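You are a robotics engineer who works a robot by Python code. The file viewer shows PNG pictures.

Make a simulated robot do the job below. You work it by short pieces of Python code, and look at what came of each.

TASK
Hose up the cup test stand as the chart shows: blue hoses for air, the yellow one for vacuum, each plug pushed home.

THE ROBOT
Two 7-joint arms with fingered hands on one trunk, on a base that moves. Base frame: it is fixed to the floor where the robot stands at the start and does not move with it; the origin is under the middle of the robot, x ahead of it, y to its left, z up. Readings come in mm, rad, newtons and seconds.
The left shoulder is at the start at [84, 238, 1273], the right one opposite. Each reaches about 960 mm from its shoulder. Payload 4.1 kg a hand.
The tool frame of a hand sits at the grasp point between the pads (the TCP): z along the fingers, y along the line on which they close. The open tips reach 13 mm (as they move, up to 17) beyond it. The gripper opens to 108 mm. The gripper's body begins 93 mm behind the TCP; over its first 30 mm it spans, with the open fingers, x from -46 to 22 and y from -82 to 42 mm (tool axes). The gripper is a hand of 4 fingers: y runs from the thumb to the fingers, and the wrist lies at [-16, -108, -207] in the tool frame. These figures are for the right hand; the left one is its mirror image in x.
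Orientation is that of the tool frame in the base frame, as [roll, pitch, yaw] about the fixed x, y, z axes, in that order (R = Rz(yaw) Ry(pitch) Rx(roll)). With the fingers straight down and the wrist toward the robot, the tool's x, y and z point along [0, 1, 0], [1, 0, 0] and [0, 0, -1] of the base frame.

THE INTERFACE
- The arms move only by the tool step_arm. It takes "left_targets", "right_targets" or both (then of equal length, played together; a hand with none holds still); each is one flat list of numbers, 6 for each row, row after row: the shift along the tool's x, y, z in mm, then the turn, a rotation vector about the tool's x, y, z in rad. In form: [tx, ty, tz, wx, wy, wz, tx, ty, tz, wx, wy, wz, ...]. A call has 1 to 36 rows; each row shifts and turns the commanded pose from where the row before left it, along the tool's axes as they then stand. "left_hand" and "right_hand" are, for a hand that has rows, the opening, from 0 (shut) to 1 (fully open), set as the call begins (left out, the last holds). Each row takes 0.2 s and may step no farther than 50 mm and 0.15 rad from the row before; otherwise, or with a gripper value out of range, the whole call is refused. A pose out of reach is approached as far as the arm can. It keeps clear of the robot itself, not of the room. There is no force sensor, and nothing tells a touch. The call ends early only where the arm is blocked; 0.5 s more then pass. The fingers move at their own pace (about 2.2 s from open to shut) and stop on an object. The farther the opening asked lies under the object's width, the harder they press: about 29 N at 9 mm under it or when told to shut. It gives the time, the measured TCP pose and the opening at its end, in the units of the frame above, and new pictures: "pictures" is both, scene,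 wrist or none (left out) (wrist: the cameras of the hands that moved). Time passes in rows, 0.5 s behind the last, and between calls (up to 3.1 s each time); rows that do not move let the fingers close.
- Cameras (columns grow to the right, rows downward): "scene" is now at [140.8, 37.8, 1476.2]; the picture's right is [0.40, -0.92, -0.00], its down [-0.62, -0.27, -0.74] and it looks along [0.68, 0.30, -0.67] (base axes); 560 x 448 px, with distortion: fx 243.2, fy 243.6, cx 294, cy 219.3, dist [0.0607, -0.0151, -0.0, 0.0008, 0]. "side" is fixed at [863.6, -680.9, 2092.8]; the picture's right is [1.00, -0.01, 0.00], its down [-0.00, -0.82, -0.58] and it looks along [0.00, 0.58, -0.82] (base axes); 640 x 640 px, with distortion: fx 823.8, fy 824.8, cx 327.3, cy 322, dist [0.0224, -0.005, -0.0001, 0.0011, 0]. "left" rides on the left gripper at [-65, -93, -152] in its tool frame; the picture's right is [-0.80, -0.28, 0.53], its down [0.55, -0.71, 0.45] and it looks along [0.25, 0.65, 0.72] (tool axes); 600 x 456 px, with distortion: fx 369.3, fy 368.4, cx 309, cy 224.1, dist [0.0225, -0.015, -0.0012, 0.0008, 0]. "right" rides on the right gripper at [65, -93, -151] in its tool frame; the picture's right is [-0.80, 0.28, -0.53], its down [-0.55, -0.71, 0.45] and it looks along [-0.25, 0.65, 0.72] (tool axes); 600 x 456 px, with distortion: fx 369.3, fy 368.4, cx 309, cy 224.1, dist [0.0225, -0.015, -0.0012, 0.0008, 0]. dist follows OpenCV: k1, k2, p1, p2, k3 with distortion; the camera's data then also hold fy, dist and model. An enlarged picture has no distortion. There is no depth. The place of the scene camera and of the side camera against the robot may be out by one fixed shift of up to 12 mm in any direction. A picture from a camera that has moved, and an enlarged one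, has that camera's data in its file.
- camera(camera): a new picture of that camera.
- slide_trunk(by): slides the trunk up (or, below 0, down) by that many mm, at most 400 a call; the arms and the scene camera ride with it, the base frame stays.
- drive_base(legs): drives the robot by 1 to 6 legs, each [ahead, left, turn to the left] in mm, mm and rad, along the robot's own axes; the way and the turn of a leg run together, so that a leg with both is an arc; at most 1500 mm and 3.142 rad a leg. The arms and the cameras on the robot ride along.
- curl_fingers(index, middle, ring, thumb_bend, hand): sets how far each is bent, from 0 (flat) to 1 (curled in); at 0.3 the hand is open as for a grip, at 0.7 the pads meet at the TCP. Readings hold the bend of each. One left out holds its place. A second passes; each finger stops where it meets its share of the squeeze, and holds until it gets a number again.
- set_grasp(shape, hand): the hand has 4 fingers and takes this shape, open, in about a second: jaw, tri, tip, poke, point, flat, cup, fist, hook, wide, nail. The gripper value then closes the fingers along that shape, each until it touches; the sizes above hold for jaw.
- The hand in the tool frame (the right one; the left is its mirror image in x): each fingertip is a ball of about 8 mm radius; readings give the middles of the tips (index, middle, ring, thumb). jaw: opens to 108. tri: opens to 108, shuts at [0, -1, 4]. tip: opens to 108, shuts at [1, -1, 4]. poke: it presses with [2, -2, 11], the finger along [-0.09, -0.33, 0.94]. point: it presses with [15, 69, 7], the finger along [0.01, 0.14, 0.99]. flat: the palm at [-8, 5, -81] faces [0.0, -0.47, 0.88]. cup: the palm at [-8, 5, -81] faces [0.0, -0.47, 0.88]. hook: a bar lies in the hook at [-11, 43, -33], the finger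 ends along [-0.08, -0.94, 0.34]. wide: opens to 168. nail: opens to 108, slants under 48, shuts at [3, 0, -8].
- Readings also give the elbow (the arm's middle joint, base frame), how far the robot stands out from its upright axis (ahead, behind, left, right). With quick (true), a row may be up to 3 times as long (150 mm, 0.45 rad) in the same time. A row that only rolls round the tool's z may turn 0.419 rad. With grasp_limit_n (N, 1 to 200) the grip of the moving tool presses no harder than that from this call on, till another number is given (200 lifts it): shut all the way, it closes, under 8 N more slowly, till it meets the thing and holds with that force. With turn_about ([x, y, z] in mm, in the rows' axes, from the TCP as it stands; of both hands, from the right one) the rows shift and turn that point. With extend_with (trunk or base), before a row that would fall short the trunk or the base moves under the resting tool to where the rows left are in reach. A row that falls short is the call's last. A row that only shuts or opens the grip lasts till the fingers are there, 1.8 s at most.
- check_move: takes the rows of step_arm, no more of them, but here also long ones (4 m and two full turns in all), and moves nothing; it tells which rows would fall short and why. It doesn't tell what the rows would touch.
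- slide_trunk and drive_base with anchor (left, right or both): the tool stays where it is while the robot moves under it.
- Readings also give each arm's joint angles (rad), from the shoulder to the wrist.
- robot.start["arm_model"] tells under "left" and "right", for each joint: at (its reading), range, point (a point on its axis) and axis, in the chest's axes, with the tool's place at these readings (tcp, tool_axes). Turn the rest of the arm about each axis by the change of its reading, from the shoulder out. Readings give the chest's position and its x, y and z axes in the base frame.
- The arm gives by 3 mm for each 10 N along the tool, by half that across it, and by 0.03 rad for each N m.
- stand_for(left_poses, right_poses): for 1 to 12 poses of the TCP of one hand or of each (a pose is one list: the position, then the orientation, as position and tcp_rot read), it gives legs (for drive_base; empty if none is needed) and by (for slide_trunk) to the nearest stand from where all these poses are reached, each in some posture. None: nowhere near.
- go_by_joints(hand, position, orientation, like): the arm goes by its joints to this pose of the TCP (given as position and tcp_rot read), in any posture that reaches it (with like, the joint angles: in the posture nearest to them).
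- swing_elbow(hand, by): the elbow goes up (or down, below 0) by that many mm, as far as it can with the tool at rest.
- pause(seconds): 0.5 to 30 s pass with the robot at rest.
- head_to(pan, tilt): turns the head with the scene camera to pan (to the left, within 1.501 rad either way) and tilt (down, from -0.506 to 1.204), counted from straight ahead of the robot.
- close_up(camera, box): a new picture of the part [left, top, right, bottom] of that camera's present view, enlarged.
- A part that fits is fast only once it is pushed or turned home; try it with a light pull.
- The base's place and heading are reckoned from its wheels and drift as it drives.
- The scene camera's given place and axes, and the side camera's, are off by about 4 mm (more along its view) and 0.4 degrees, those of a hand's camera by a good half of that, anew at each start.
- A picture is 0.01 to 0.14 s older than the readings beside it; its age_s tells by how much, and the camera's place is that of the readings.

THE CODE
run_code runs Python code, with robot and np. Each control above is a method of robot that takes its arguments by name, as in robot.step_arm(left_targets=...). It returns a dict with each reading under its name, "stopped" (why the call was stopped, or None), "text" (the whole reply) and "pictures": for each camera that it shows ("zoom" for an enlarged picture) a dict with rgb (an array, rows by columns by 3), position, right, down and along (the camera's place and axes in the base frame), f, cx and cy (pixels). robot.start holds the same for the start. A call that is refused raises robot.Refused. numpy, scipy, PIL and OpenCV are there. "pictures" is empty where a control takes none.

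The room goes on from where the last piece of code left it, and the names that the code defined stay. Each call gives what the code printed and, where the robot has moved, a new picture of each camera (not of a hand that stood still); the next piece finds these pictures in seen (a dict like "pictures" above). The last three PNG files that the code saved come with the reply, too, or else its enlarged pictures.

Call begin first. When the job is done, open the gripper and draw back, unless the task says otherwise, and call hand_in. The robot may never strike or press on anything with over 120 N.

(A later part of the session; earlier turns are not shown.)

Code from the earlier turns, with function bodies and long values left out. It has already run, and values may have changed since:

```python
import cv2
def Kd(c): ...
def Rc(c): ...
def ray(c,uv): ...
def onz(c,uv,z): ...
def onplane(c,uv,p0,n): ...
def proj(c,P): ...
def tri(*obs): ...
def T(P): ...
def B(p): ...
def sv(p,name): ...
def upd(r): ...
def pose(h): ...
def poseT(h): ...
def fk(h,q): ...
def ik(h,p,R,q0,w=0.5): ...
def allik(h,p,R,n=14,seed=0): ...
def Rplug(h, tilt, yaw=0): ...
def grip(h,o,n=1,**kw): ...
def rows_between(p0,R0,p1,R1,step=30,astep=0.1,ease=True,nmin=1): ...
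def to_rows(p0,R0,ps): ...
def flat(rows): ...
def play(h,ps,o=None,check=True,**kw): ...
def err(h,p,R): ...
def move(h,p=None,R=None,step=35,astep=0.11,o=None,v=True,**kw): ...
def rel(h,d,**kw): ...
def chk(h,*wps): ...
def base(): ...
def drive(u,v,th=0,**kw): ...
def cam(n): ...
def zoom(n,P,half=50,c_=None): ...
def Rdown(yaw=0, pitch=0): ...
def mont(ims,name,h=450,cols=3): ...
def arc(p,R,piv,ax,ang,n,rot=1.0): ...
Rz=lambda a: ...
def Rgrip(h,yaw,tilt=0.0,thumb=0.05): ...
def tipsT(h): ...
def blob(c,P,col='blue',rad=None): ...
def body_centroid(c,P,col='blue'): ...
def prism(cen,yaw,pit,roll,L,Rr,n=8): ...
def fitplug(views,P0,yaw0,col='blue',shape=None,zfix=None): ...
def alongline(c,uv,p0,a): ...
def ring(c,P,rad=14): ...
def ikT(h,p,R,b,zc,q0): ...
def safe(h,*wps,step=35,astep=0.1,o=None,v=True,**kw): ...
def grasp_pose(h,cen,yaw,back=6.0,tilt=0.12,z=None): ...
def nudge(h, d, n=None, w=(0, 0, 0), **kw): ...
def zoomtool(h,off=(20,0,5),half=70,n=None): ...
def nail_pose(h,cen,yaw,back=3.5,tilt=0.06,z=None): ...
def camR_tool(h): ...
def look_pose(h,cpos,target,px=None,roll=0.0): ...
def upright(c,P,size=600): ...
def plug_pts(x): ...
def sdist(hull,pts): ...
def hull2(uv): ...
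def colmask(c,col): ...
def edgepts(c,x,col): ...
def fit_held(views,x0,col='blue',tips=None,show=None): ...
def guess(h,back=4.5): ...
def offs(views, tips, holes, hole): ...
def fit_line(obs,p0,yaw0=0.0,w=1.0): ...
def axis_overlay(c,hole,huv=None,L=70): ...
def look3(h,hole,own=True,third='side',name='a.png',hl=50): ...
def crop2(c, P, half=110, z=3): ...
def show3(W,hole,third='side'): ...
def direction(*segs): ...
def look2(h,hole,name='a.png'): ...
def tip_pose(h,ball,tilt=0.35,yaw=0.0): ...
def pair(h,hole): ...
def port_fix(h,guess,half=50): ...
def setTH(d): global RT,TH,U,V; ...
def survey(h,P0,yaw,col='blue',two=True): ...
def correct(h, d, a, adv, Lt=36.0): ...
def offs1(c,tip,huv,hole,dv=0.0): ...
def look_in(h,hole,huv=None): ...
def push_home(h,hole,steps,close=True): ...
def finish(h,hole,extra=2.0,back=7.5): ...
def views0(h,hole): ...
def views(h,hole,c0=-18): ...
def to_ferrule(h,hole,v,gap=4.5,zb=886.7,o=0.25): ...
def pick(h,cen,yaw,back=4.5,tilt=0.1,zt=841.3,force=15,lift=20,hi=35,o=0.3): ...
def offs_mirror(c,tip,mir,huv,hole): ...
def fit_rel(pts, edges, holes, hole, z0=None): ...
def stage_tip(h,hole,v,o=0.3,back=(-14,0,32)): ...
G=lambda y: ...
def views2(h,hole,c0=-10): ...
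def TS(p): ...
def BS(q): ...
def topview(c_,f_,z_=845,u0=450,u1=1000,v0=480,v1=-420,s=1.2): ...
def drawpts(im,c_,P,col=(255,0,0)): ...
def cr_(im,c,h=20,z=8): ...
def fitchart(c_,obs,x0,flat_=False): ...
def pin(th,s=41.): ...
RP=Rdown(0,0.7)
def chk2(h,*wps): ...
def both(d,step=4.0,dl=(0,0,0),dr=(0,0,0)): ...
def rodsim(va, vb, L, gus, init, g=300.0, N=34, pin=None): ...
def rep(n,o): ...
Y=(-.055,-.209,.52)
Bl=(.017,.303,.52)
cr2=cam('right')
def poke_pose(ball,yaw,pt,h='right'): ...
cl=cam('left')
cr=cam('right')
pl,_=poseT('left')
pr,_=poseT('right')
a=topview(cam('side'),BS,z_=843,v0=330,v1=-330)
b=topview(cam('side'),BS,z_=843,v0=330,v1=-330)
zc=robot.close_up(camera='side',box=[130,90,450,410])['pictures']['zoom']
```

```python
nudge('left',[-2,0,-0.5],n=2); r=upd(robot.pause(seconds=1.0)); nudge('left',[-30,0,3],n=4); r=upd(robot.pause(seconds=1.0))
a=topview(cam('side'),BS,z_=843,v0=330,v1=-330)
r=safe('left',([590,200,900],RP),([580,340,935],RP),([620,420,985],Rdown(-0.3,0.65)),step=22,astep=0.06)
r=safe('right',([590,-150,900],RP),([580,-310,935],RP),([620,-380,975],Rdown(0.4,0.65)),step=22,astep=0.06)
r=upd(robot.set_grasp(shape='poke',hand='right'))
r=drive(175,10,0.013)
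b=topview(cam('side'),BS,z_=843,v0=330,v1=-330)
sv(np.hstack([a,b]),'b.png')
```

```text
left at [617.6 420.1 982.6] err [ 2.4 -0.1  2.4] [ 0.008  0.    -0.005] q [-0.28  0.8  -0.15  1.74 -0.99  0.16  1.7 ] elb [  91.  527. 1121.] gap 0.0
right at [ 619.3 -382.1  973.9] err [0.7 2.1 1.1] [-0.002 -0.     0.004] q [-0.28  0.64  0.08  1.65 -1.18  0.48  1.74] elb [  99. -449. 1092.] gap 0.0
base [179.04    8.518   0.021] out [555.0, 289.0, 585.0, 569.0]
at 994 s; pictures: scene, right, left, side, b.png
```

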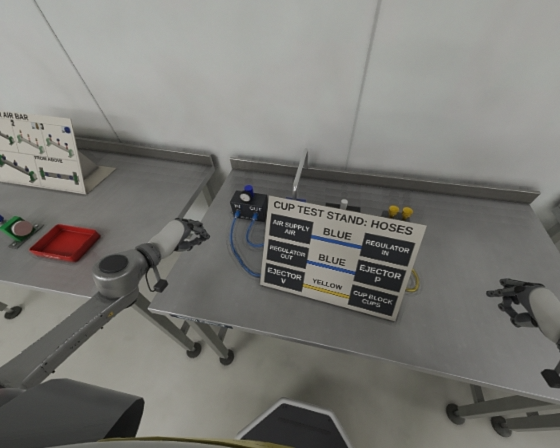

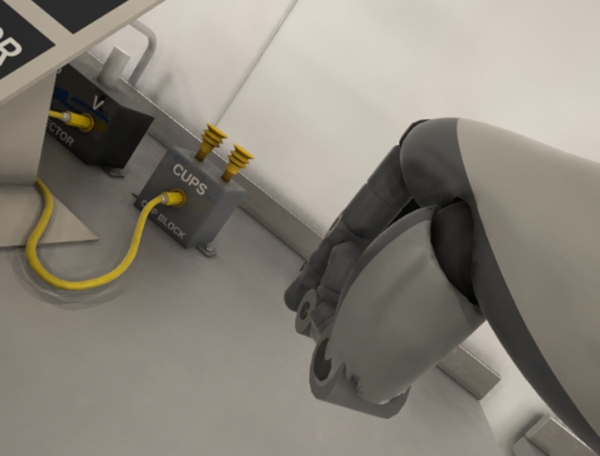

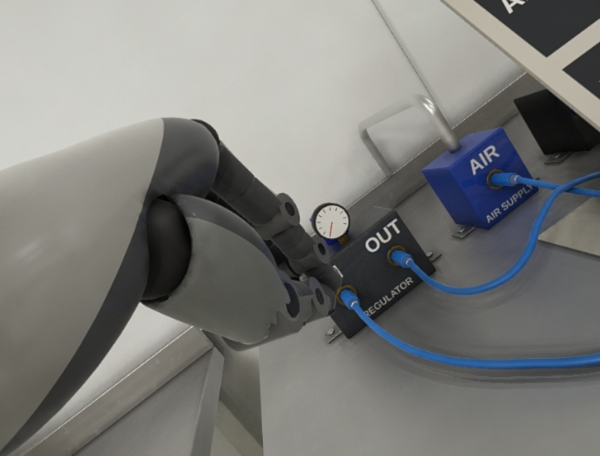

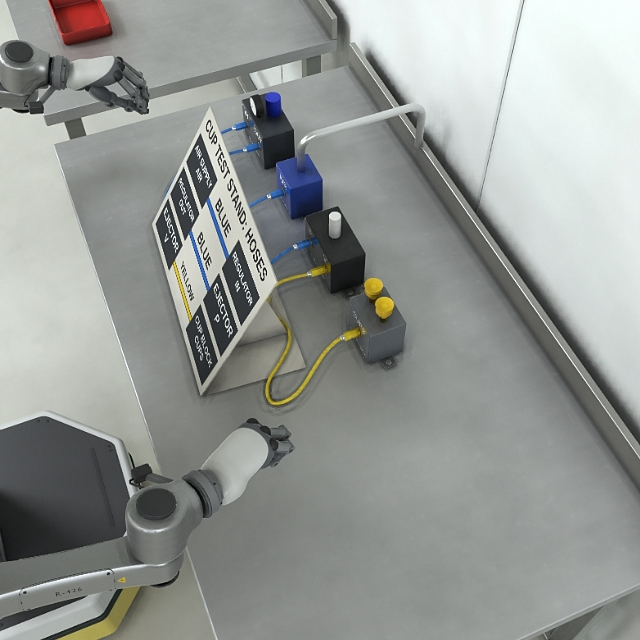

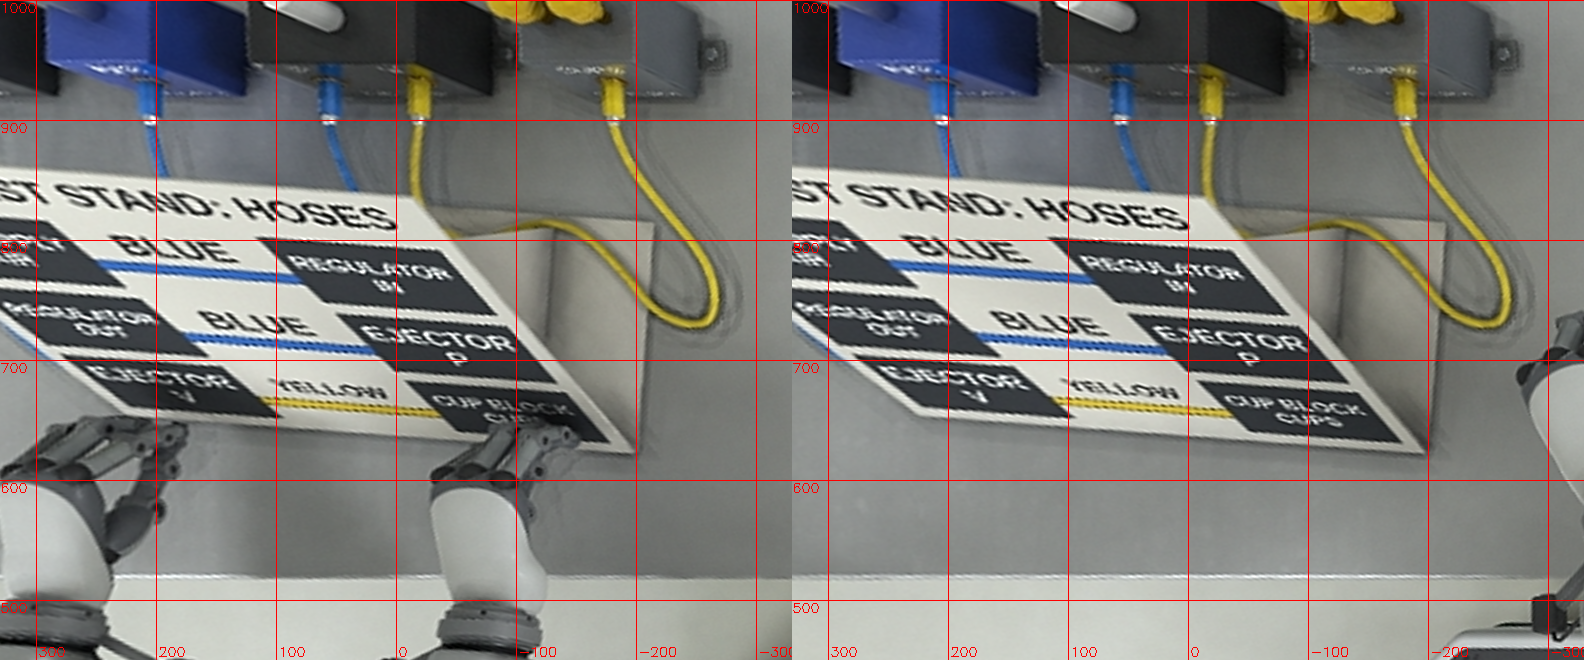

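```python
def onv(c_,px,v):
    o,d=ray(c_,px); o=T(o); d=T(d); return o+d*(v-o[1])/d[1]
print('gusset (older right picture)',onv(cr2,(362,0),-128),onv(cr2,(270,243),-128),onv(cr2,(263,267),-128))
for name,ix,pt in [('now',11,(.804,-.128,.85)),('660 stuck',11,(.843,-.122,.85)),('660 s8',8,(.843,-.122,.85)),('660 s7',7,(.840,-.122,.86)),('660 s7 z880',7,(.833,-.122,.88)),('660 s7 z900',7,(.826,-.122,.90)),('660 s8 z925',8,(.817,-.122,.925)),('660 s10 z960',10,(.805,-.122,.96)),('660 s13 z1000',13,(.79,-.122,1.0)),('660 s16 z1030',16,(.78,-.122,1.03))]:
    init=np.array([[.82,-.06,.87],pt,[.78,-.2,max(.85,pt[2]-.02)],[.74,-.25,max(.85,pt[2]-.05)],[.8,-.26,.87]])
    rep('Y '+name,rodsim(*Y,(0,9),init,400,pin=(ix,np.array(pt))))
for name,ix,pt in [('now',17,(.829,.13,.86)),('660',17,(.841,.134,.86)),('660 z920',17,(.819,.134,.92)),('660 z960',16,(.805,.134,.96)),('660 z1000',16,(.79,.134,1.0))]:
    init=np.array([[.78,.0,.86],[.76,.06,pt[2]],pt,[.77,.24,pt[2]],[.8,.3,.87]])
    rep('B '+name,rodsim(*Bl,(0,9),init,400,pin=(ix,np.array(pt))))
rep('Y 580 dragged',rodsim(*Y,(0,9),np.array([[.8,-.06,.87],[.764,-.143,.85],[.73,-.25,.85],[.8,-.27,.86]]),400,pin=(12,np.array([.764,-.143,.85]))))
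rep('Y 594',rodsim(*Y,(0,9),np.array([[.8,-.06,.87],[.778,-.118,.85],[.73,-.25,.85],[.8,-.27,.86]]),400,pin=(11,np.array([.778,-.118,.85]))))
```

```text
gusset (older right picture) [ 726.906 -128.     991.814] [ 766.104 -128.     863.205] [ 772.421 -128.     846.943]
Y now F [-749. -333. -333.] cp None Rmin 38 umin 725 zmax 897 v -279.0 -48.0
Y 660 stuck F [-107. -595. -327.] cp None Rmin 32 umin 807 zmax 888 v -290.0 -52.0
Y 660 s8 F [-823. -601. -336.] cp None Rmin 35 umin 718 zmax 907 v -276.0 -55.0
Y 660 s7 F [-943. -406. -209.] cp None Rmin 37 umin 703 zmax 891 v -278.0 -55.0
Y 660 s7 z880 F [-1023.  -519.  -227.] cp None Rmin 41 umin 702 zmax 889 v -279.0 -55.0
Y 660 s7 z900 F [-906. -215.   32.] cp None Rmin 44 umin 694 zmax 903 v -268.0 -55.0
Y 660 s8 z925 F [-719. -271.  221.] cp None Rmin 50 umin 702 zmax 950 v -248.0 -55.0
Y 660 s10 z960 F [-494. -170.  239.] cp None Rmin 56 umin 720 zmax 987 v -247.0 -55.0
Y 660 s13 z1000 F [-315.  -56.  140.] cp None Rmin 64 umin 743 zmax 1012 v -241.0 -54.0
Y 660 s16 z1030 F [-213.   -6.   19.] cp None Rmin 79 umin 765 zmax 1032 v -224.0 -46.0
B now F [-353.   51. -307.] cp None Rmin 39 umin 775 zmax 888 v 3.0 304.0
B 660 F [-322.   46. -312.] cp None Rmin 39 umin 779 zmax 888 v 6.0 304.0
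B 660 z920 F [-249.   45.   -9.] cp None Rmin 50 umin 782 zmax 955 v 11.0 303.0
B 660 z960 F [-328.   26.  101.] cp None Rmin 56 umin 766 zmax 968 v 12.0 303.0
B 660 z1000 F [-241.   35.    4.] cp None Rmin 79 umin 775 zmax 1000 v 17.0 303.0
Y 580 dragged F [-613. -127. -140.] cp None Rmin 46 umin 709 zmax 888 v -283.0 -55.0
Y 594 F [-797. -225. -230.] cp None Rmin 47 umin 708 zmax 888 v -273.0 -48.0
at 994 s; pictures: none, as the robot has not moved
```

```python
def cross(P,vg):
    for i in range(len(P)-1):
        if (P[i,1]-vg)*(P[i+1,1]-vg)<0:
            t=(vg-P[i,1])/(P[i+1,1]-P[i,1]); return i+t,((P[i]+t*(P[i+1]-P[i]))*1e3).round(0)
def edge_u(z,uf=660): return uf+186-0.31*(z-844)
for sC,pts in [(9,[(.80,-.32,.88),(.81,-.30,.95),(.81,-.26,.99),(.81,-.225,1.0),(.825,-.225,1.005)]),(11,[(.78,-.33,.88),(.79,-.31,.96),(.80,-.26,1.01),(.80,-.22,1.02),(.82,-.22,1.03)])]:
    for pt in pts:
        init=np.array([[.82,-.06,.88],[.79,-.13,pt[2]],[pt[0]-.04,pt[1]+.02,pt[2]+.02],pt,[.85,-.22,.9]])
        o=rodsim(*Y,(0,9),init,400,pin=(35-sC,np.array(pt))); ix,X=cross(o[0],-.122)
        print(sC,pt,'F',o[1].round(0),'Rmin',round(o[3]*1e3),'cross',round(ix,1),X,'edge u',round(edge_u(X[2])),'umin',round(o[0][:,0].min()*1e3),'zmax',round(o[0][:,2].max()*1e3),'tan',((o[0][34-sC]-o[0][36-sC])/2/.0153).round(2))
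```

```text
9 (0.8, -0.32, 0.88) F [1893. 3700.  115.] Rmin 22 cross 8.8 [ 785. -122.  863.] edge u 840 umin 736 zmax 888 tan [-0.77 -0.61 -0.21]
9 (0.81, -0.3, 0.95) F [  840.  2012. -1388.] Rmin 23 cross 9.4 [ 772. -122.  900.] edge u 829 umin 731 zmax 959 tan [-0.75 -0.48  0.44]
9 (0.81, -0.26, 0.99) F [ 1231.  1432. -2780.] Rmin 22 cross 11.7 [ 743. -122.  938.] edge u 817 umin 726 zmax 1011 tan [-0.65 -0.19  0.75]
9 (0.81, -0.225, 1.0) F [ 1147.   447. -2868.] Rmin 23 cross 14.5 [ 721. -122.  972.] edge u 806 umin 720 zmax 1024 tan [-0.61  0.04  0.81]
9 (0.825, -0.225, 1.005) F [  587.   394. -2571.] Rmin 21 cross 14.4 [ 733. -122.  984.] edge u 803 umin 732 zmax 1035 tan [-0.5   0.05  0.88]
11 (0.78, -0.33, 0.88) F [ 711. 1700.  -49.] Rmin 27 cross 8.0 [ 798. -122.  871.] edge u 838 umin 740 zmax 888 tan [-0.88 -0.22 -0.27]
11 (0.79, -0.31, 0.96) F [ 282.  998. -641.] Rmin 31 cross 8.8 [ 785. -122.  913.] edge u 825 umin 742 zmax 971 tan [-0.81 -0.08  0.51]
11 (0.8, -0.26, 1.01) F [  303.   581. -1160.] Rmin 29 cross 11.6 [ 758. -122.  961.] edge u 810 umin 745 zmax 1029 tan [-0.62  0.12  0.76]
11 (0.8, -0.22, 1.02) F [  285.   169. -1194.] Rmin 30 cross 14.9 [ 737. -122. 1001.] edge u 797 umin 737 zmax 1039 tan [-0.57  0.27  0.76]
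11 (0.82, -0.22, 1.03) F [  160.   189. -1438.] Rmin 26 cross 14.8 [ 755. -122. 1015.] edge u 793 umin 755 zmax 1054 tan [-0.45  0.27  0.84]
at 994 s; pictures: none, as the robot has not moved
```

```python
cA=cam('right')
r=upd(robot.set_grasp(shape='tip',hand='right')); r=grip('right',0.25)
def tpose(ball,yaw,pt):
    R=Rdown(yaw,pt); return np.array(ball,float)-R@[0.5,-0.5,3.7],R
r=safe('right',([720,-340,950],Rdown(0.9,0.45)),tpose([765,-290,915],1.15,0.35),step=20,astep=0.06)
cB=cam('right'); sd=cam('side')
zs=robot.close_up(camera='side',box=[220,290,380,450])['pictures']['zoom']
sv(cv2.resize(np.hstack([cA['rgb'],cB['rgb']]),None,fx=1.5,fy=1.5,interpolation=cv2.INTER_CUBIC),'a.png'); sv(zs['rgb'],'b.png')
```

```text
right at [ 767.2 -290.7  917.8] err [-2.1 -0.2  0.8] [ 0.005 -0.004 -0.   ] q [ 0.26  0.78 -0.36  1.19 -1.23  1.03  1.6 ] elb [ 383. -484. 1131.] gap 28.3
at 1001 s; pictures: scene, right, side, a.png, b.png
```

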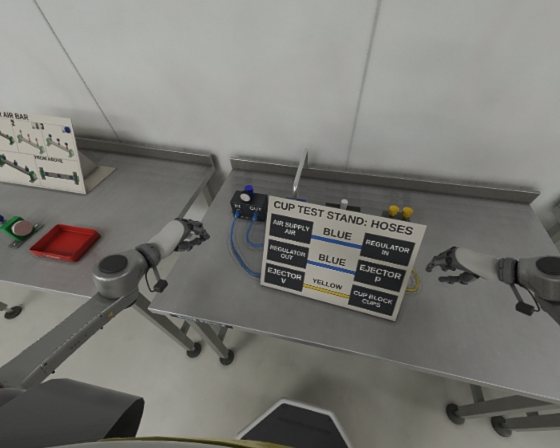

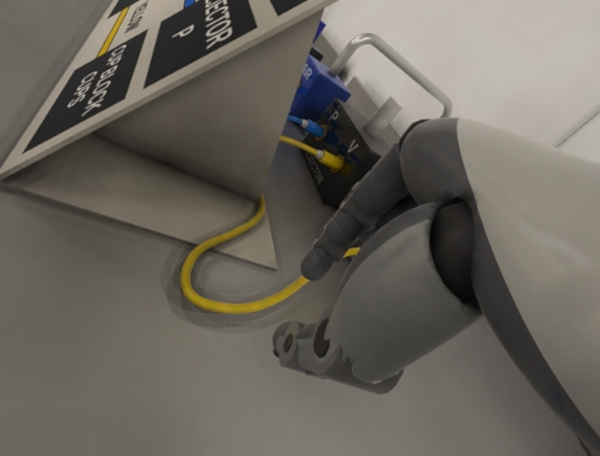

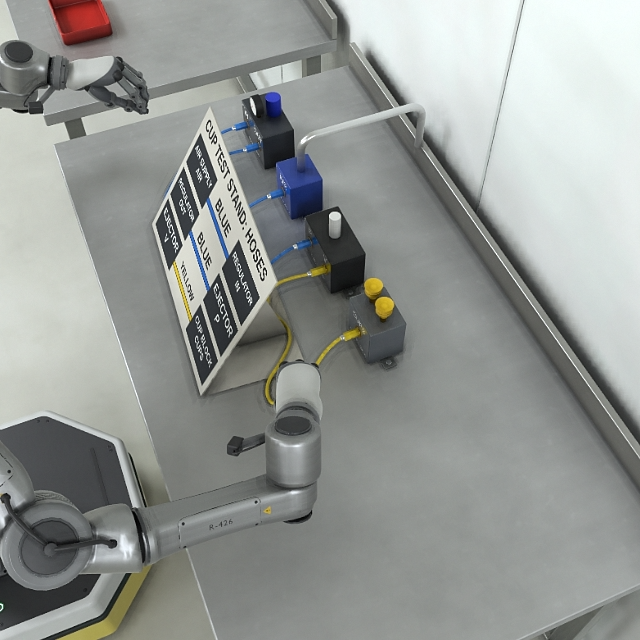

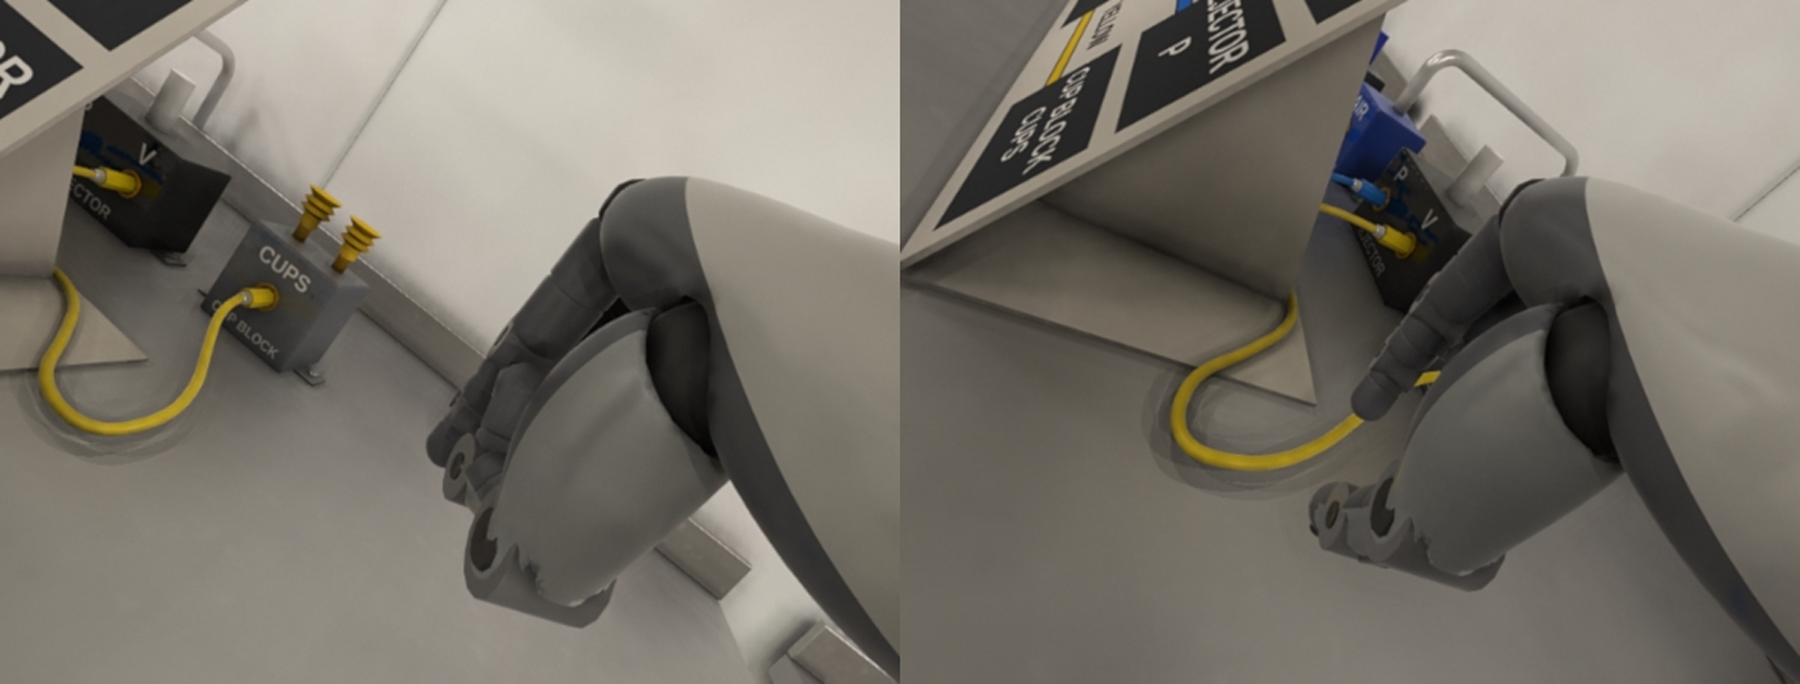

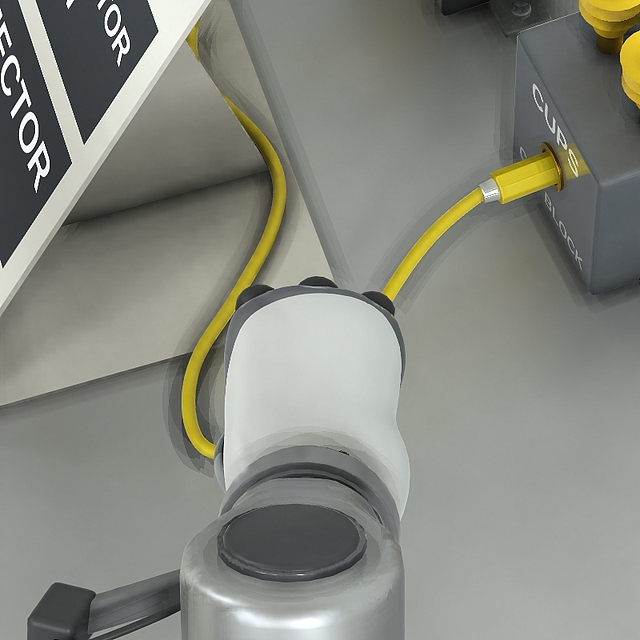

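```python
from scipy import ndimage as ndi
def ymask(c_):
    h=cv2.cvtColor(np.ascontiguousarray(c_['rgb']),cv2.COLOR_RGB2HSV); return (h[...,0]>15)&(h[...,0]<35)&(h[...,1]>130)&(h[...,2]>50)
def hose3d(cB,cA,pxs,mask=ymask,zr=(842,900)):
    dA=ndi.gaussian_filter(ndi.distance_transform_edt(mask(cA)),0.8); dB=ndi.gaussian_filter(ndi.distance_transform_edt(mask(cB)),0.8); out=[]
    for x,y in pxs:
        w=dB[y-4:y+5,x-4:x+5]-0.08*np.hypot(*np.meshgrid(np.arange(-4,5),np.arange(-4,5))); j,i=np.unravel_index(w.argmax(),w.shape); px=(x+i-4,y+j-4)
        zs_=np.arange(*zr,0.5); P=np.array([onz(cB,px,z) for z in zs_]); uv=proj(cA,P)
        s=ndi.map_coordinates(dA,[uv[:,1],uv[:,0]],order=1); good=s>0.6*s.max()
        z=(zs_[good]*s[good]).sum()/s[good].sum(); out.append(T(onz(cB,px,z))); print(px,out[-1].round(1),'range',zs_[good].min(),zs_[good].max())
    return np.array(out)
H=hose3d(cB,cA,[(210,244),(191,258),(185,278),(192,297),(210,306),(235,309),(262,305),(285,294),(302,281)])
print('foot corner',T(onz(cB,(277,268),844)),T(onz(cA,(98,239),844)),'CUPS',T(onz(cA,(178,198),888)),'V',T(onz(cB,(340,162),888)))
```

```text
(np.int64(208), np.int64(244)) [ 757.6 -192.5  846.5] range 843.5 849.5
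(np.int64(191), np.int64(258)) [ 743.1 -211.8  847.3] range 844.5 850.0
(np.int64(185), np.int64(279)) [ 737.5 -233.1  849.2] range 845.5 853.0
(np.int64(192), np.int64(296)) [ 735.2 -255.9  862.3] range 847.0 899.5
(np.int64(210), np.int64(305)) [ 746.8 -259.3  861.4] range 842.0 881.5
(np.int64(235), np.int64(309)) [ 769.1 -252.7  853.3] range 842.0 866.0
(np.int64(259), np.int64(305)) [ 781.4 -253.7  863. ] range 858.0 868.0
(np.int64(285), np.int64(293)) [ 801.4 -243.5  868.6] range 864.5 872.5
(np.int64(300), np.int64(282)) [ 815.9 -232.3  871.5] range 868.0 875.0
foot corner [ 822.287 -195.443  844.   ] [ 821.475 -196.896  844.   ] CUPS [ 926.133 -187.694  888.   ] V [931.843 -21.672 888.   ]
at 1001 s; pictures: none, as the robot has not moved
```

```python
for z_ in (852,855,858): print(T(onz(cB,(210,305),z_)).round(1),T(onz(cB,(222,308),z_)).round(1))
P0=np.array([751,-253.5,855.5])
r=grip('right',0.19)
r=safe('right',tpose(P0+[0,-6,35],1.08,0.15),tpose(P0+[0,0,12],1.08,0.15),step=10,astep=0.05)
e,_=err('right',*tpose(P0+[0,0,12],1.08,0.15)); nudge('right',np.array([0,0,-12])+0.6*e,n=3)
print(tipsT('right')[[0,3]])
sv(zoomtool('right',off=(5,0,4),half=90)['rgb'],'a.png')
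zs=robot.close_up(camera='side',box=[220,330,340,450])['pictures']['zoom']; sv(zs['rgb'],'b.png')
```

```text
[ 752.2 -252.   852. ] [ 760.5 -252.7  852. ]
[ 750.5 -254.3  855. ] [ 758.6 -255.   855. ]
[ 748.8 -256.7  858. ] [ 756.8 -257.3  858. ]
right at [ 749.7 -254.2  871.2] err [1.7 0.4 0. ] [-0.007  0.003 -0.003] q [ 0.28  0.78 -0.48  1.29 -1.49  0.87  1.88] elb [ 384. -479. 1126.] gap 20.0
[[ 760.31  -236.91   856.67 ]
 [ 744.885 -269.807  853.737]]
at 1007 s; pictures: scene, right, side, a.png, b.png
```

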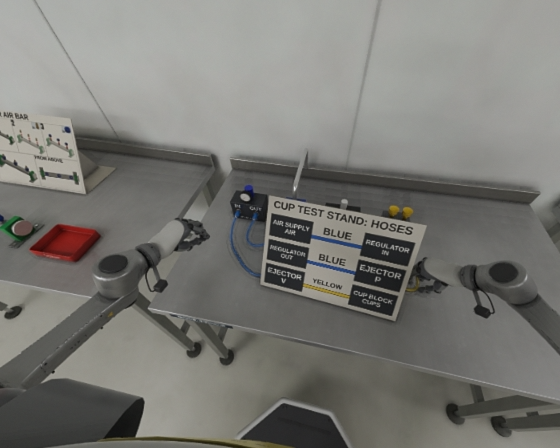

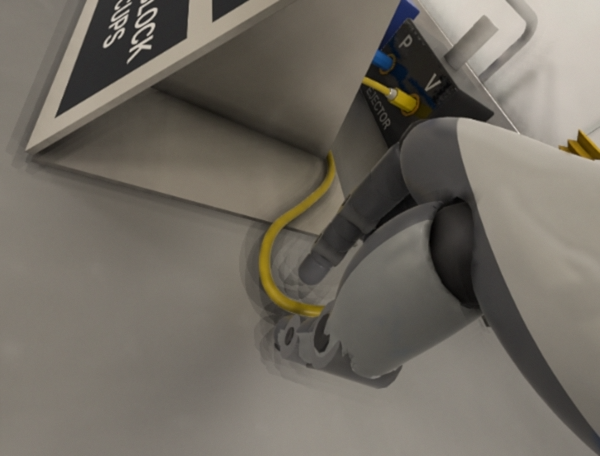

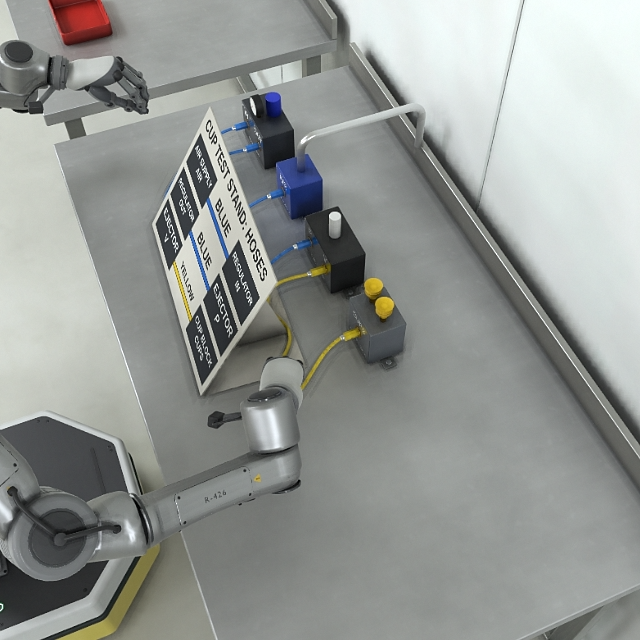

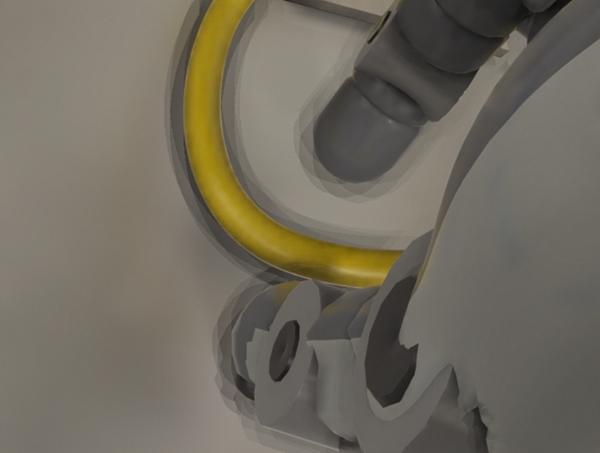

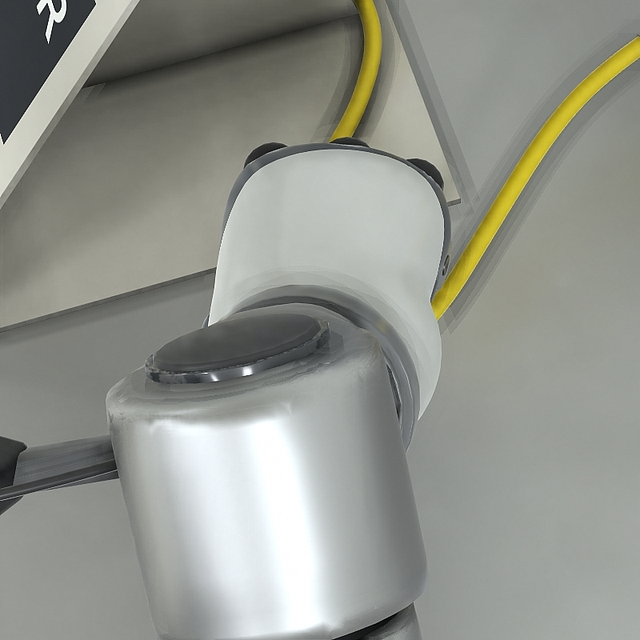

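```python
cC=cam('right')
H=hose3d(cC,cB,[(266,262),(270,284),(281,299),(296,307),(312,311)],zr=(843,872))
H2=hose3d(cC,cA,[(266,262),(270,284),(281,299),(296,307),(312,311)],zr=(843,872))
for z_ in (851,855,859): print(T(onz(cC,(296,307),z_)).round(1))
```

```text
(np.int64(264), np.int64(262)) [ 738.3 -225.4  848.2] range 843.0 854.0
(np.int64(267), np.int64(283)) [ 737.8 -238.5  848.8] range 843.0 855.5
(np.int64(282), np.int64(301)) [ 739.1 -252.5  857.3] range 843.0 871.5
(np.int64(296), np.int64(307)) [ 749.1 -253.7  854.5] range 846.0 863.0
(np.int64(311), np.int64(310)) [ 756.5 -255.8  856.7] range 850.0 863.5
(np.int64(264), np.int64(262)) [ 738.  -225.7  848.8] range 844.0 853.5
(np.int64(267), np.int64(283)) [ 735.8 -240.2  851.7] range 847.0 856.5
(np.int64(282), np.int64(301)) [ 741.6 -250.7  853.8] range 848.0 859.5
(np.int64(296), np.int64(307)) [ 748.7 -253.9  854.9] range 847.5 862.5
(np.int64(311), np.int64(310)) [ 756.8 -255.7  856.4] range 848.5 864.0
[ 751.8 -252.   851. ]
[ 748.7 -254.   855. ]
[ 745.5 -256.   859. ]
at 1007 s; pictures: none, as the robot has not moved
```

```python
r=grip('right',0.0,grasp_limit_n=10); r=upd(robot.pause(seconds=0.8)); print(r['right_finger_gap'],r['right_fingertips'])
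i0=zoomtool('right',off=(5,0,4),half=90)['rgb']
r=safe('right',tpose([757,-264,868],1.15,0.18),tpose([773,-286,888],1.35,0.25),step=5,astep=0.04)
i1=zoomtool('right',off=(5,0,4),half=90)['rgb']
sv(np.hstack([i0,i1]),'a.png')
zs=robot.close_up(camera='side',box=[160,220,400,460])['pictures']['zoom']; sv(zs['rgb'],'b.png')
```

```text
0.0 [[1.0, 5.8, 5.4], [-9.3, -3.3, -60.6], [-27.1, -5.8, -67.6], [-0.2, -11.3, 3.5]]
right at [ 771.  -288.1  893.7] err [ 2.4  1.5 -2. ] [ 0.004 -0.002  0.003] q [ 0.39  0.76 -0.45  1.03 -1.28  1.18  1.48] elb [ 423. -468. 1140.] gap 0.0
at 1012 s; pictures: scene, right, side, a.png, b.png
```

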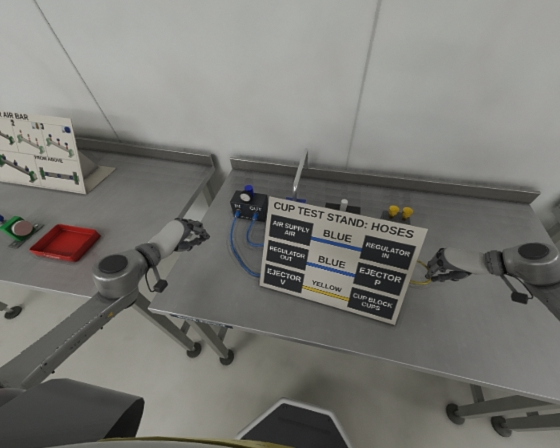

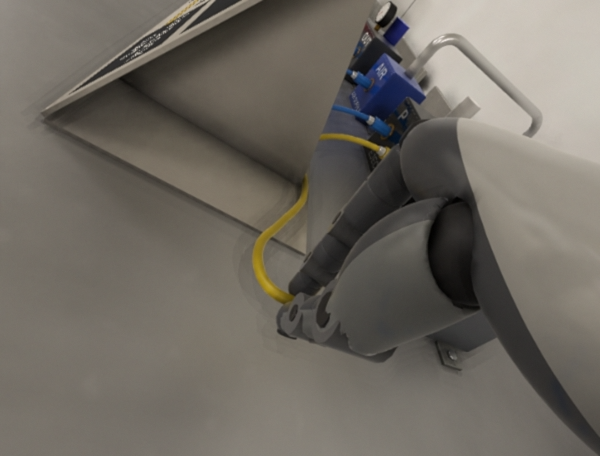

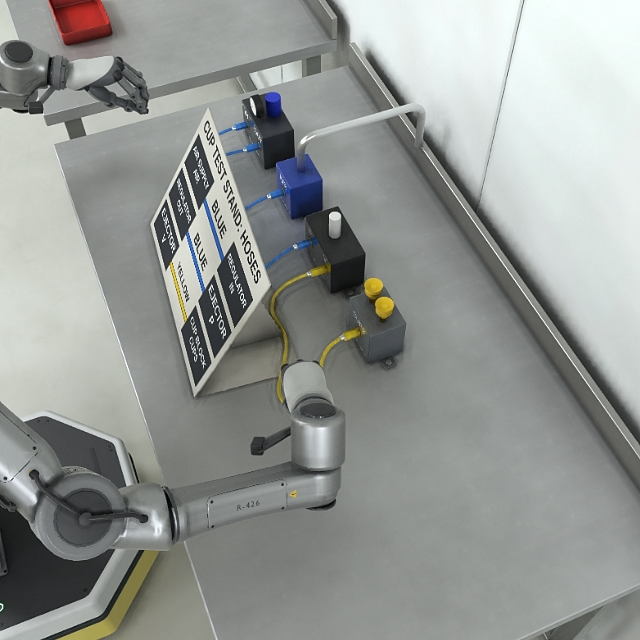

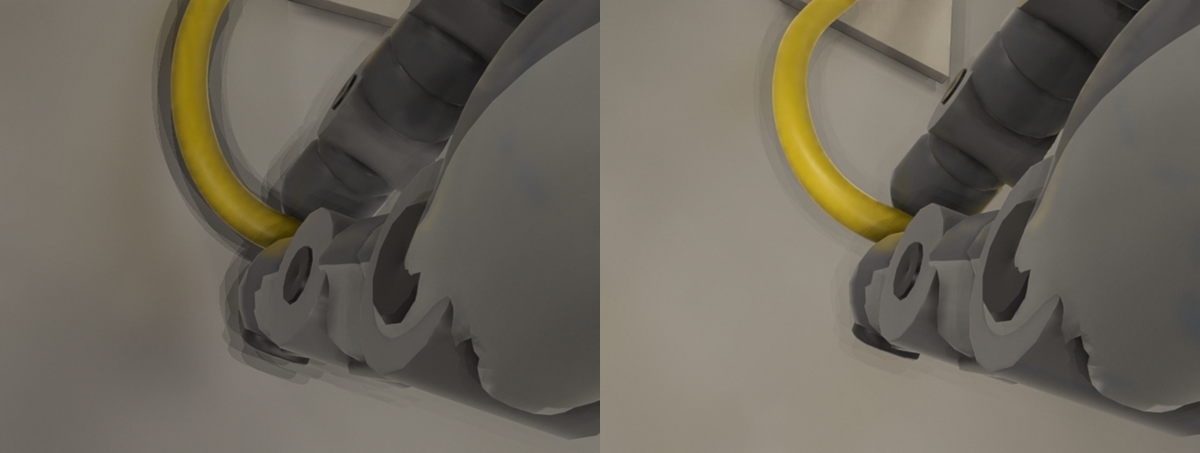

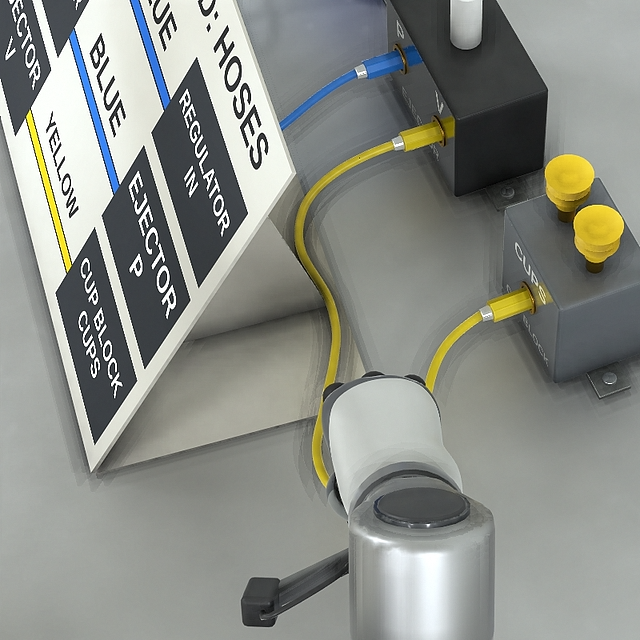

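```python
r=safe('right',tpose([794,-300,925],1.45,0.35),step=5,astep=0.04)
i0=cam('right')['rgb']
r=safe('right',tpose([806,-280,970],1.35,0.45),step=5,astep=0.04)
sv(np.hstack([i0,cam('right')['rgb']]),'a.png')
zs=robot.close_up(camera='side',box=[160,220,400,460])['pictures']['zoom']; sv(zs['rgb'],'b.png')
```

```text
right at [ 794.6 -299.6  926.7] err [-0.2 -1.3  1.9] [-0.004  0.005 -0.   ] q [ 0.5   0.74 -0.44  0.84 -1.18  1.37  1.31] elb [ 463. -452. 1155.] gap 0.0
right at [ 806.  -281.5  974.1] err [ 0.2  0.3 -0.6] [ 0.002 -0.005 -0.005] q [ 0.46  0.76 -0.38  0.97 -1.12  1.3   1.45] elb [ 449. -460. 1154.] gap 0.0
at 1018 s; pictures: scene, right, side, a.png, b.png
```

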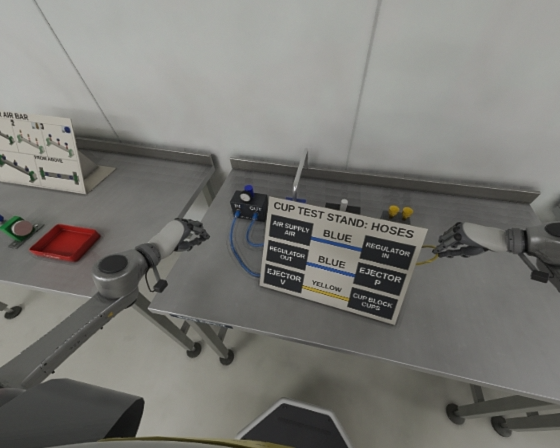

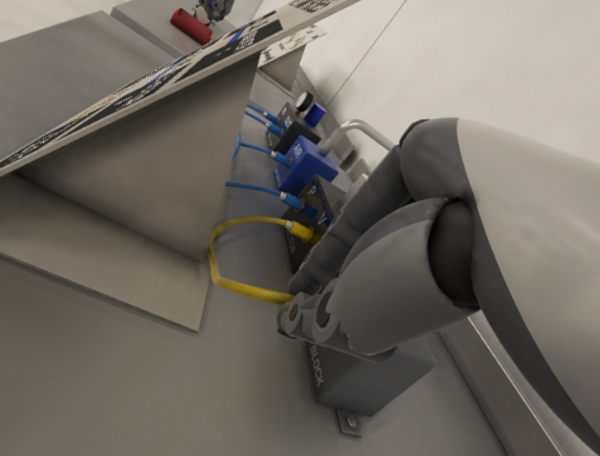

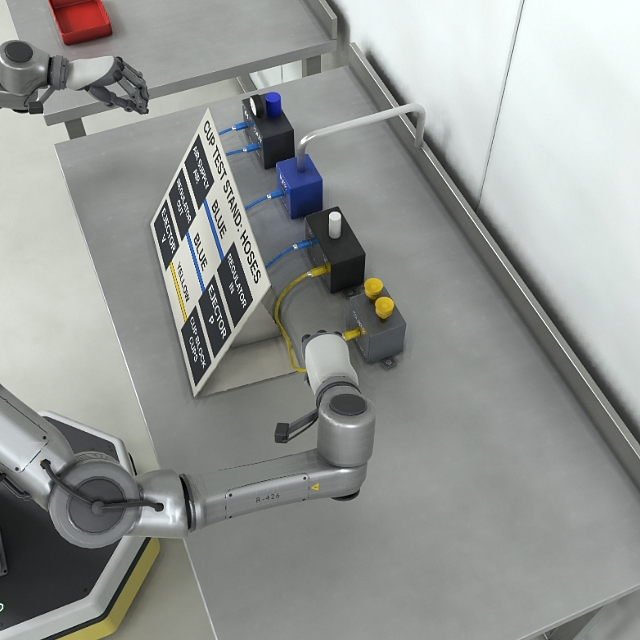

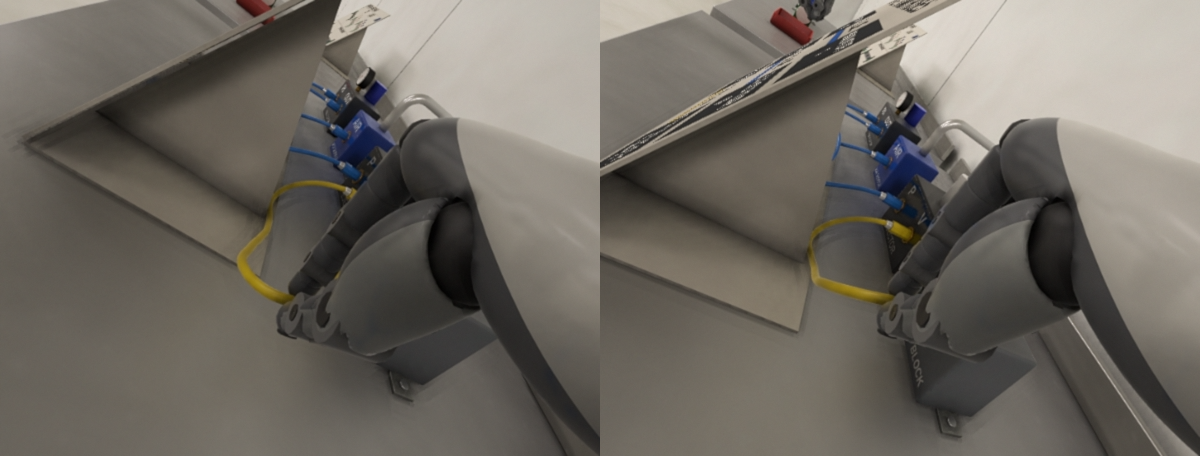

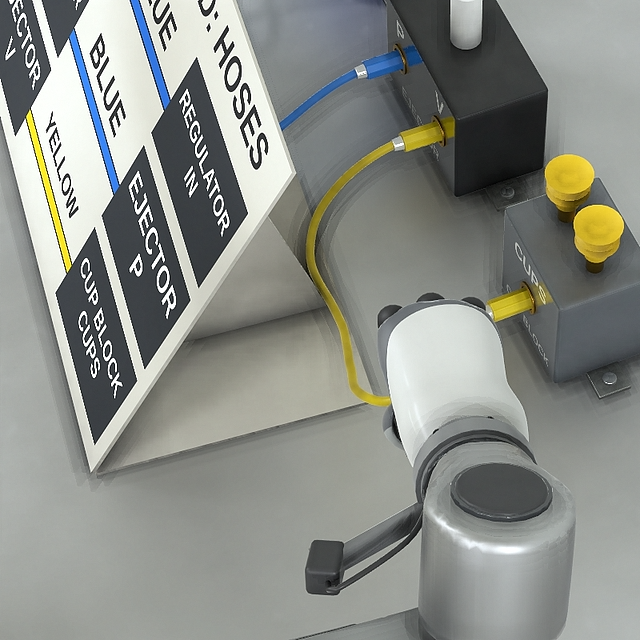

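```python
r=safe('right',tpose([828,-284,980],1.35,0.5),tpose([846,-272,995],1.3,0.55),step=5,astep=0.04)
sv(cv2.resize(cam('right')['rgb'],None,fx=2,fy=2,interpolation=cv2.INTER_CUBIC),'a.png')
zs=robot.close_up(camera='side',box=[160,220,400,460])['pictures']['zoom']; sv(zs['rgb'],'b.png')
```

```text
right at [ 846.9 -273.2  998.7] err [-0.8 -0.4 -0.3] [-0.002 -0.002  0.001] q [ 0.54  0.71 -0.35  0.85 -1.05  1.31  1.42] elb [ 474. -444. 1154.] gap 0.0
at 1022 s; pictures: scene, right, side, a.png, b.png
```

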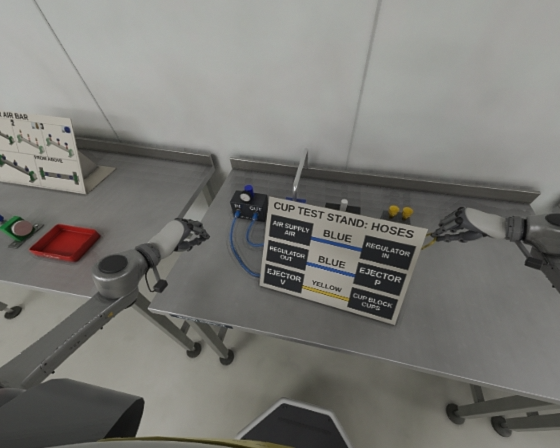

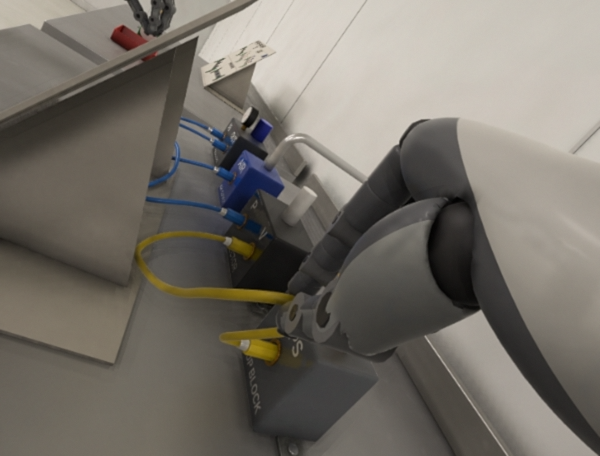

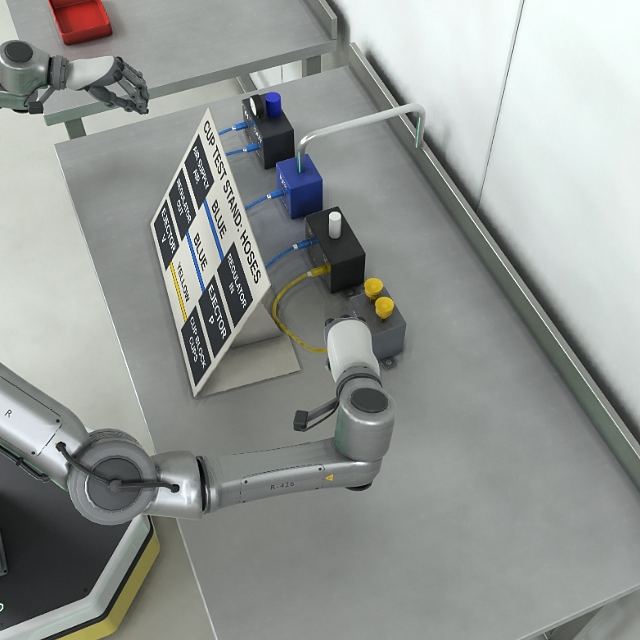

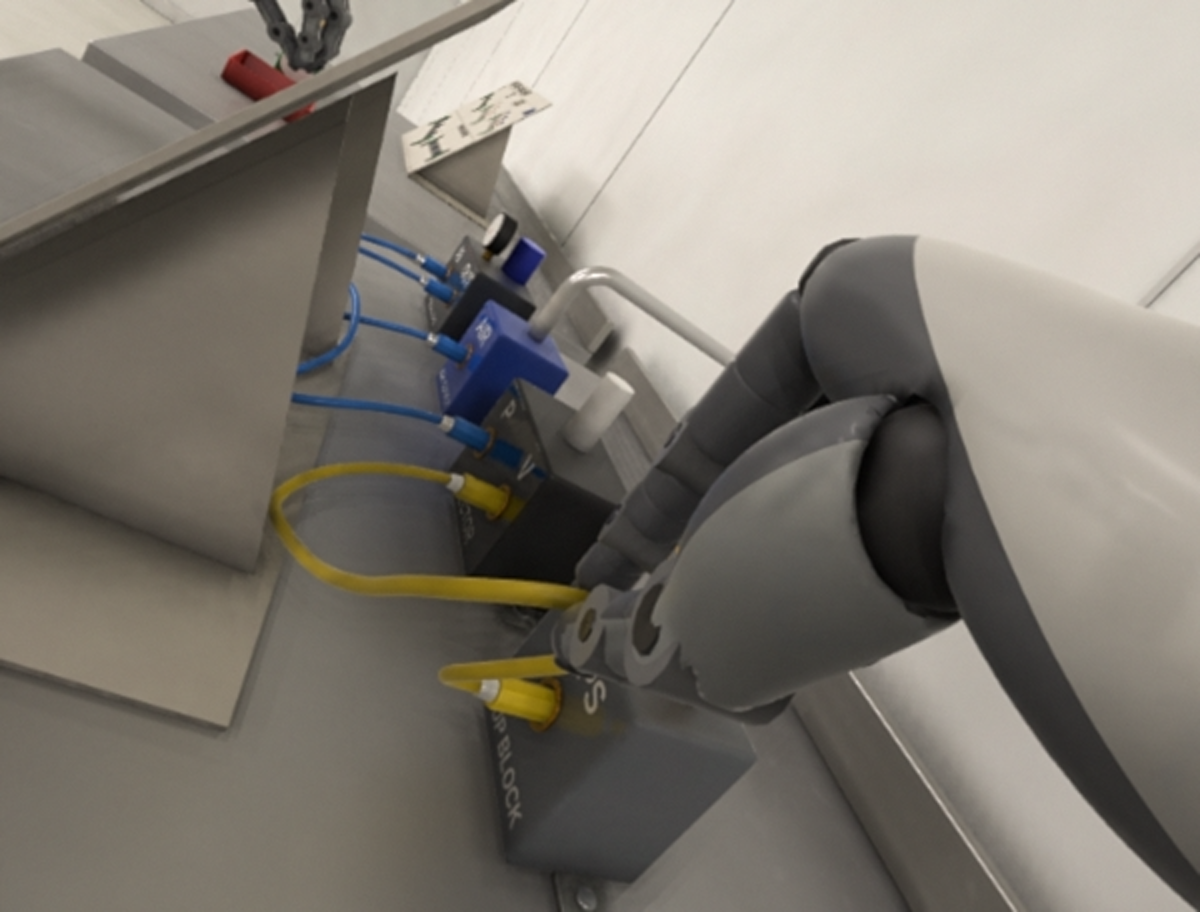

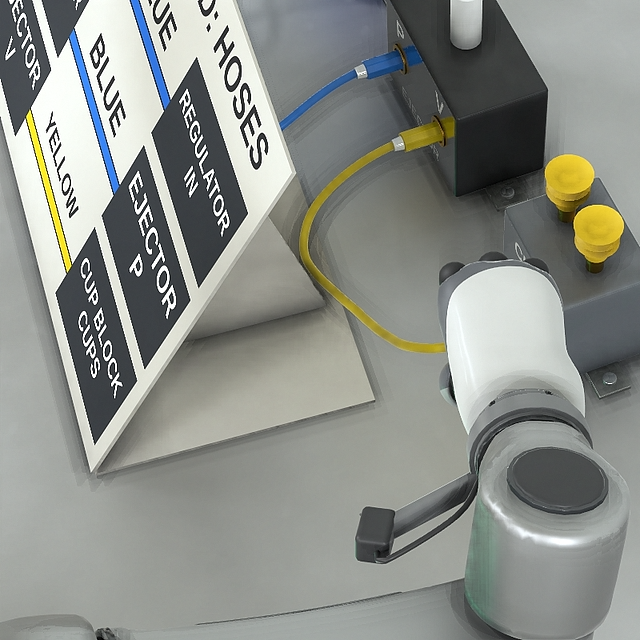

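```python
def Rxz(x,z):
    x=np.array(x,float); x/=np.linalg.norm(x); z=np.array(z,float); z-=x*(x@z); z/=np.linalg.norm(z); return np.array([x,np.cross(z,x),z]).T
def bpose(ball,R): return np.array(ball,float)-R@[0.5,-2,4],R
Rm=Rxz([-0.80,0.25,0.55],[0.05,0.82,-0.55]); Rt=Rxz([-0.55,0.25,0.80],[0.08,0.93,-0.33])
for b_,R_ in (([832,-262,1000],Rm),([818,-245,1002],Rt)):
    p,R=bpose(b_,R_); print('cam',(p+R@[65,-93,-151]).round(0),'wrist',(p+R@[-16,-108,-207]).round(0),[(p+R@np.array(c)).round(0) for c in ([25,44,-50],[22,42,-110],[22,-82,-100],[-51,44,-50],[-46,-82,-100],[0,-59,-70])])
print(chk2('right',bpose([832,-262,1000],Rm),bpose([818,-245,1002],Rt)))
r=safe('right',bpose([832,-262,1000],Rm),step=5,astep=0.04)
sv(cv2.resize(cam('right')['rgb'],None,fx=2,fy=2,interpolation=cv2.INTER_CUBIC),'a.png')
zs=robot.close_up(camera='side',box=[160,220,400,460])['pictures']['zoom']; sv(zs['rgb'],'b.png')
```

```text
cam [ 735. -419. 1049.] wrist [ 794. -495. 1021.] [array([ 843., -284., 1071.]), array([ 848., -338., 1097.]), array([ 773., -381., 1008.]), array([ 904., -303., 1029.]), array([ 827., -398.,  970.]), array([ 803., -351.,  997.])]
cam [ 701. -389. 1047.] wrist [ 730. -464.  990.] [array([ 841., -285., 1061.]), array([ 838., -344., 1074.]), array([ 735., -349., 1005.]), array([ 883., -304., 1000.]), array([ 773., -366.,  950.]), array([ 768., -323.,  991.])]
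every row is in reach
right at [ 833.4 -264.3 1002.7] err [ 0.4 -0.5  0.3] [-0.     0.004  0.004] q [ 0.56  0.56 -0.29  0.51 -0.75  1.51  1.68] elb [ 493. -397. 1131.] gap 0.0
at 1026 s; pictures: scene, right, side, a.png, b.png
```

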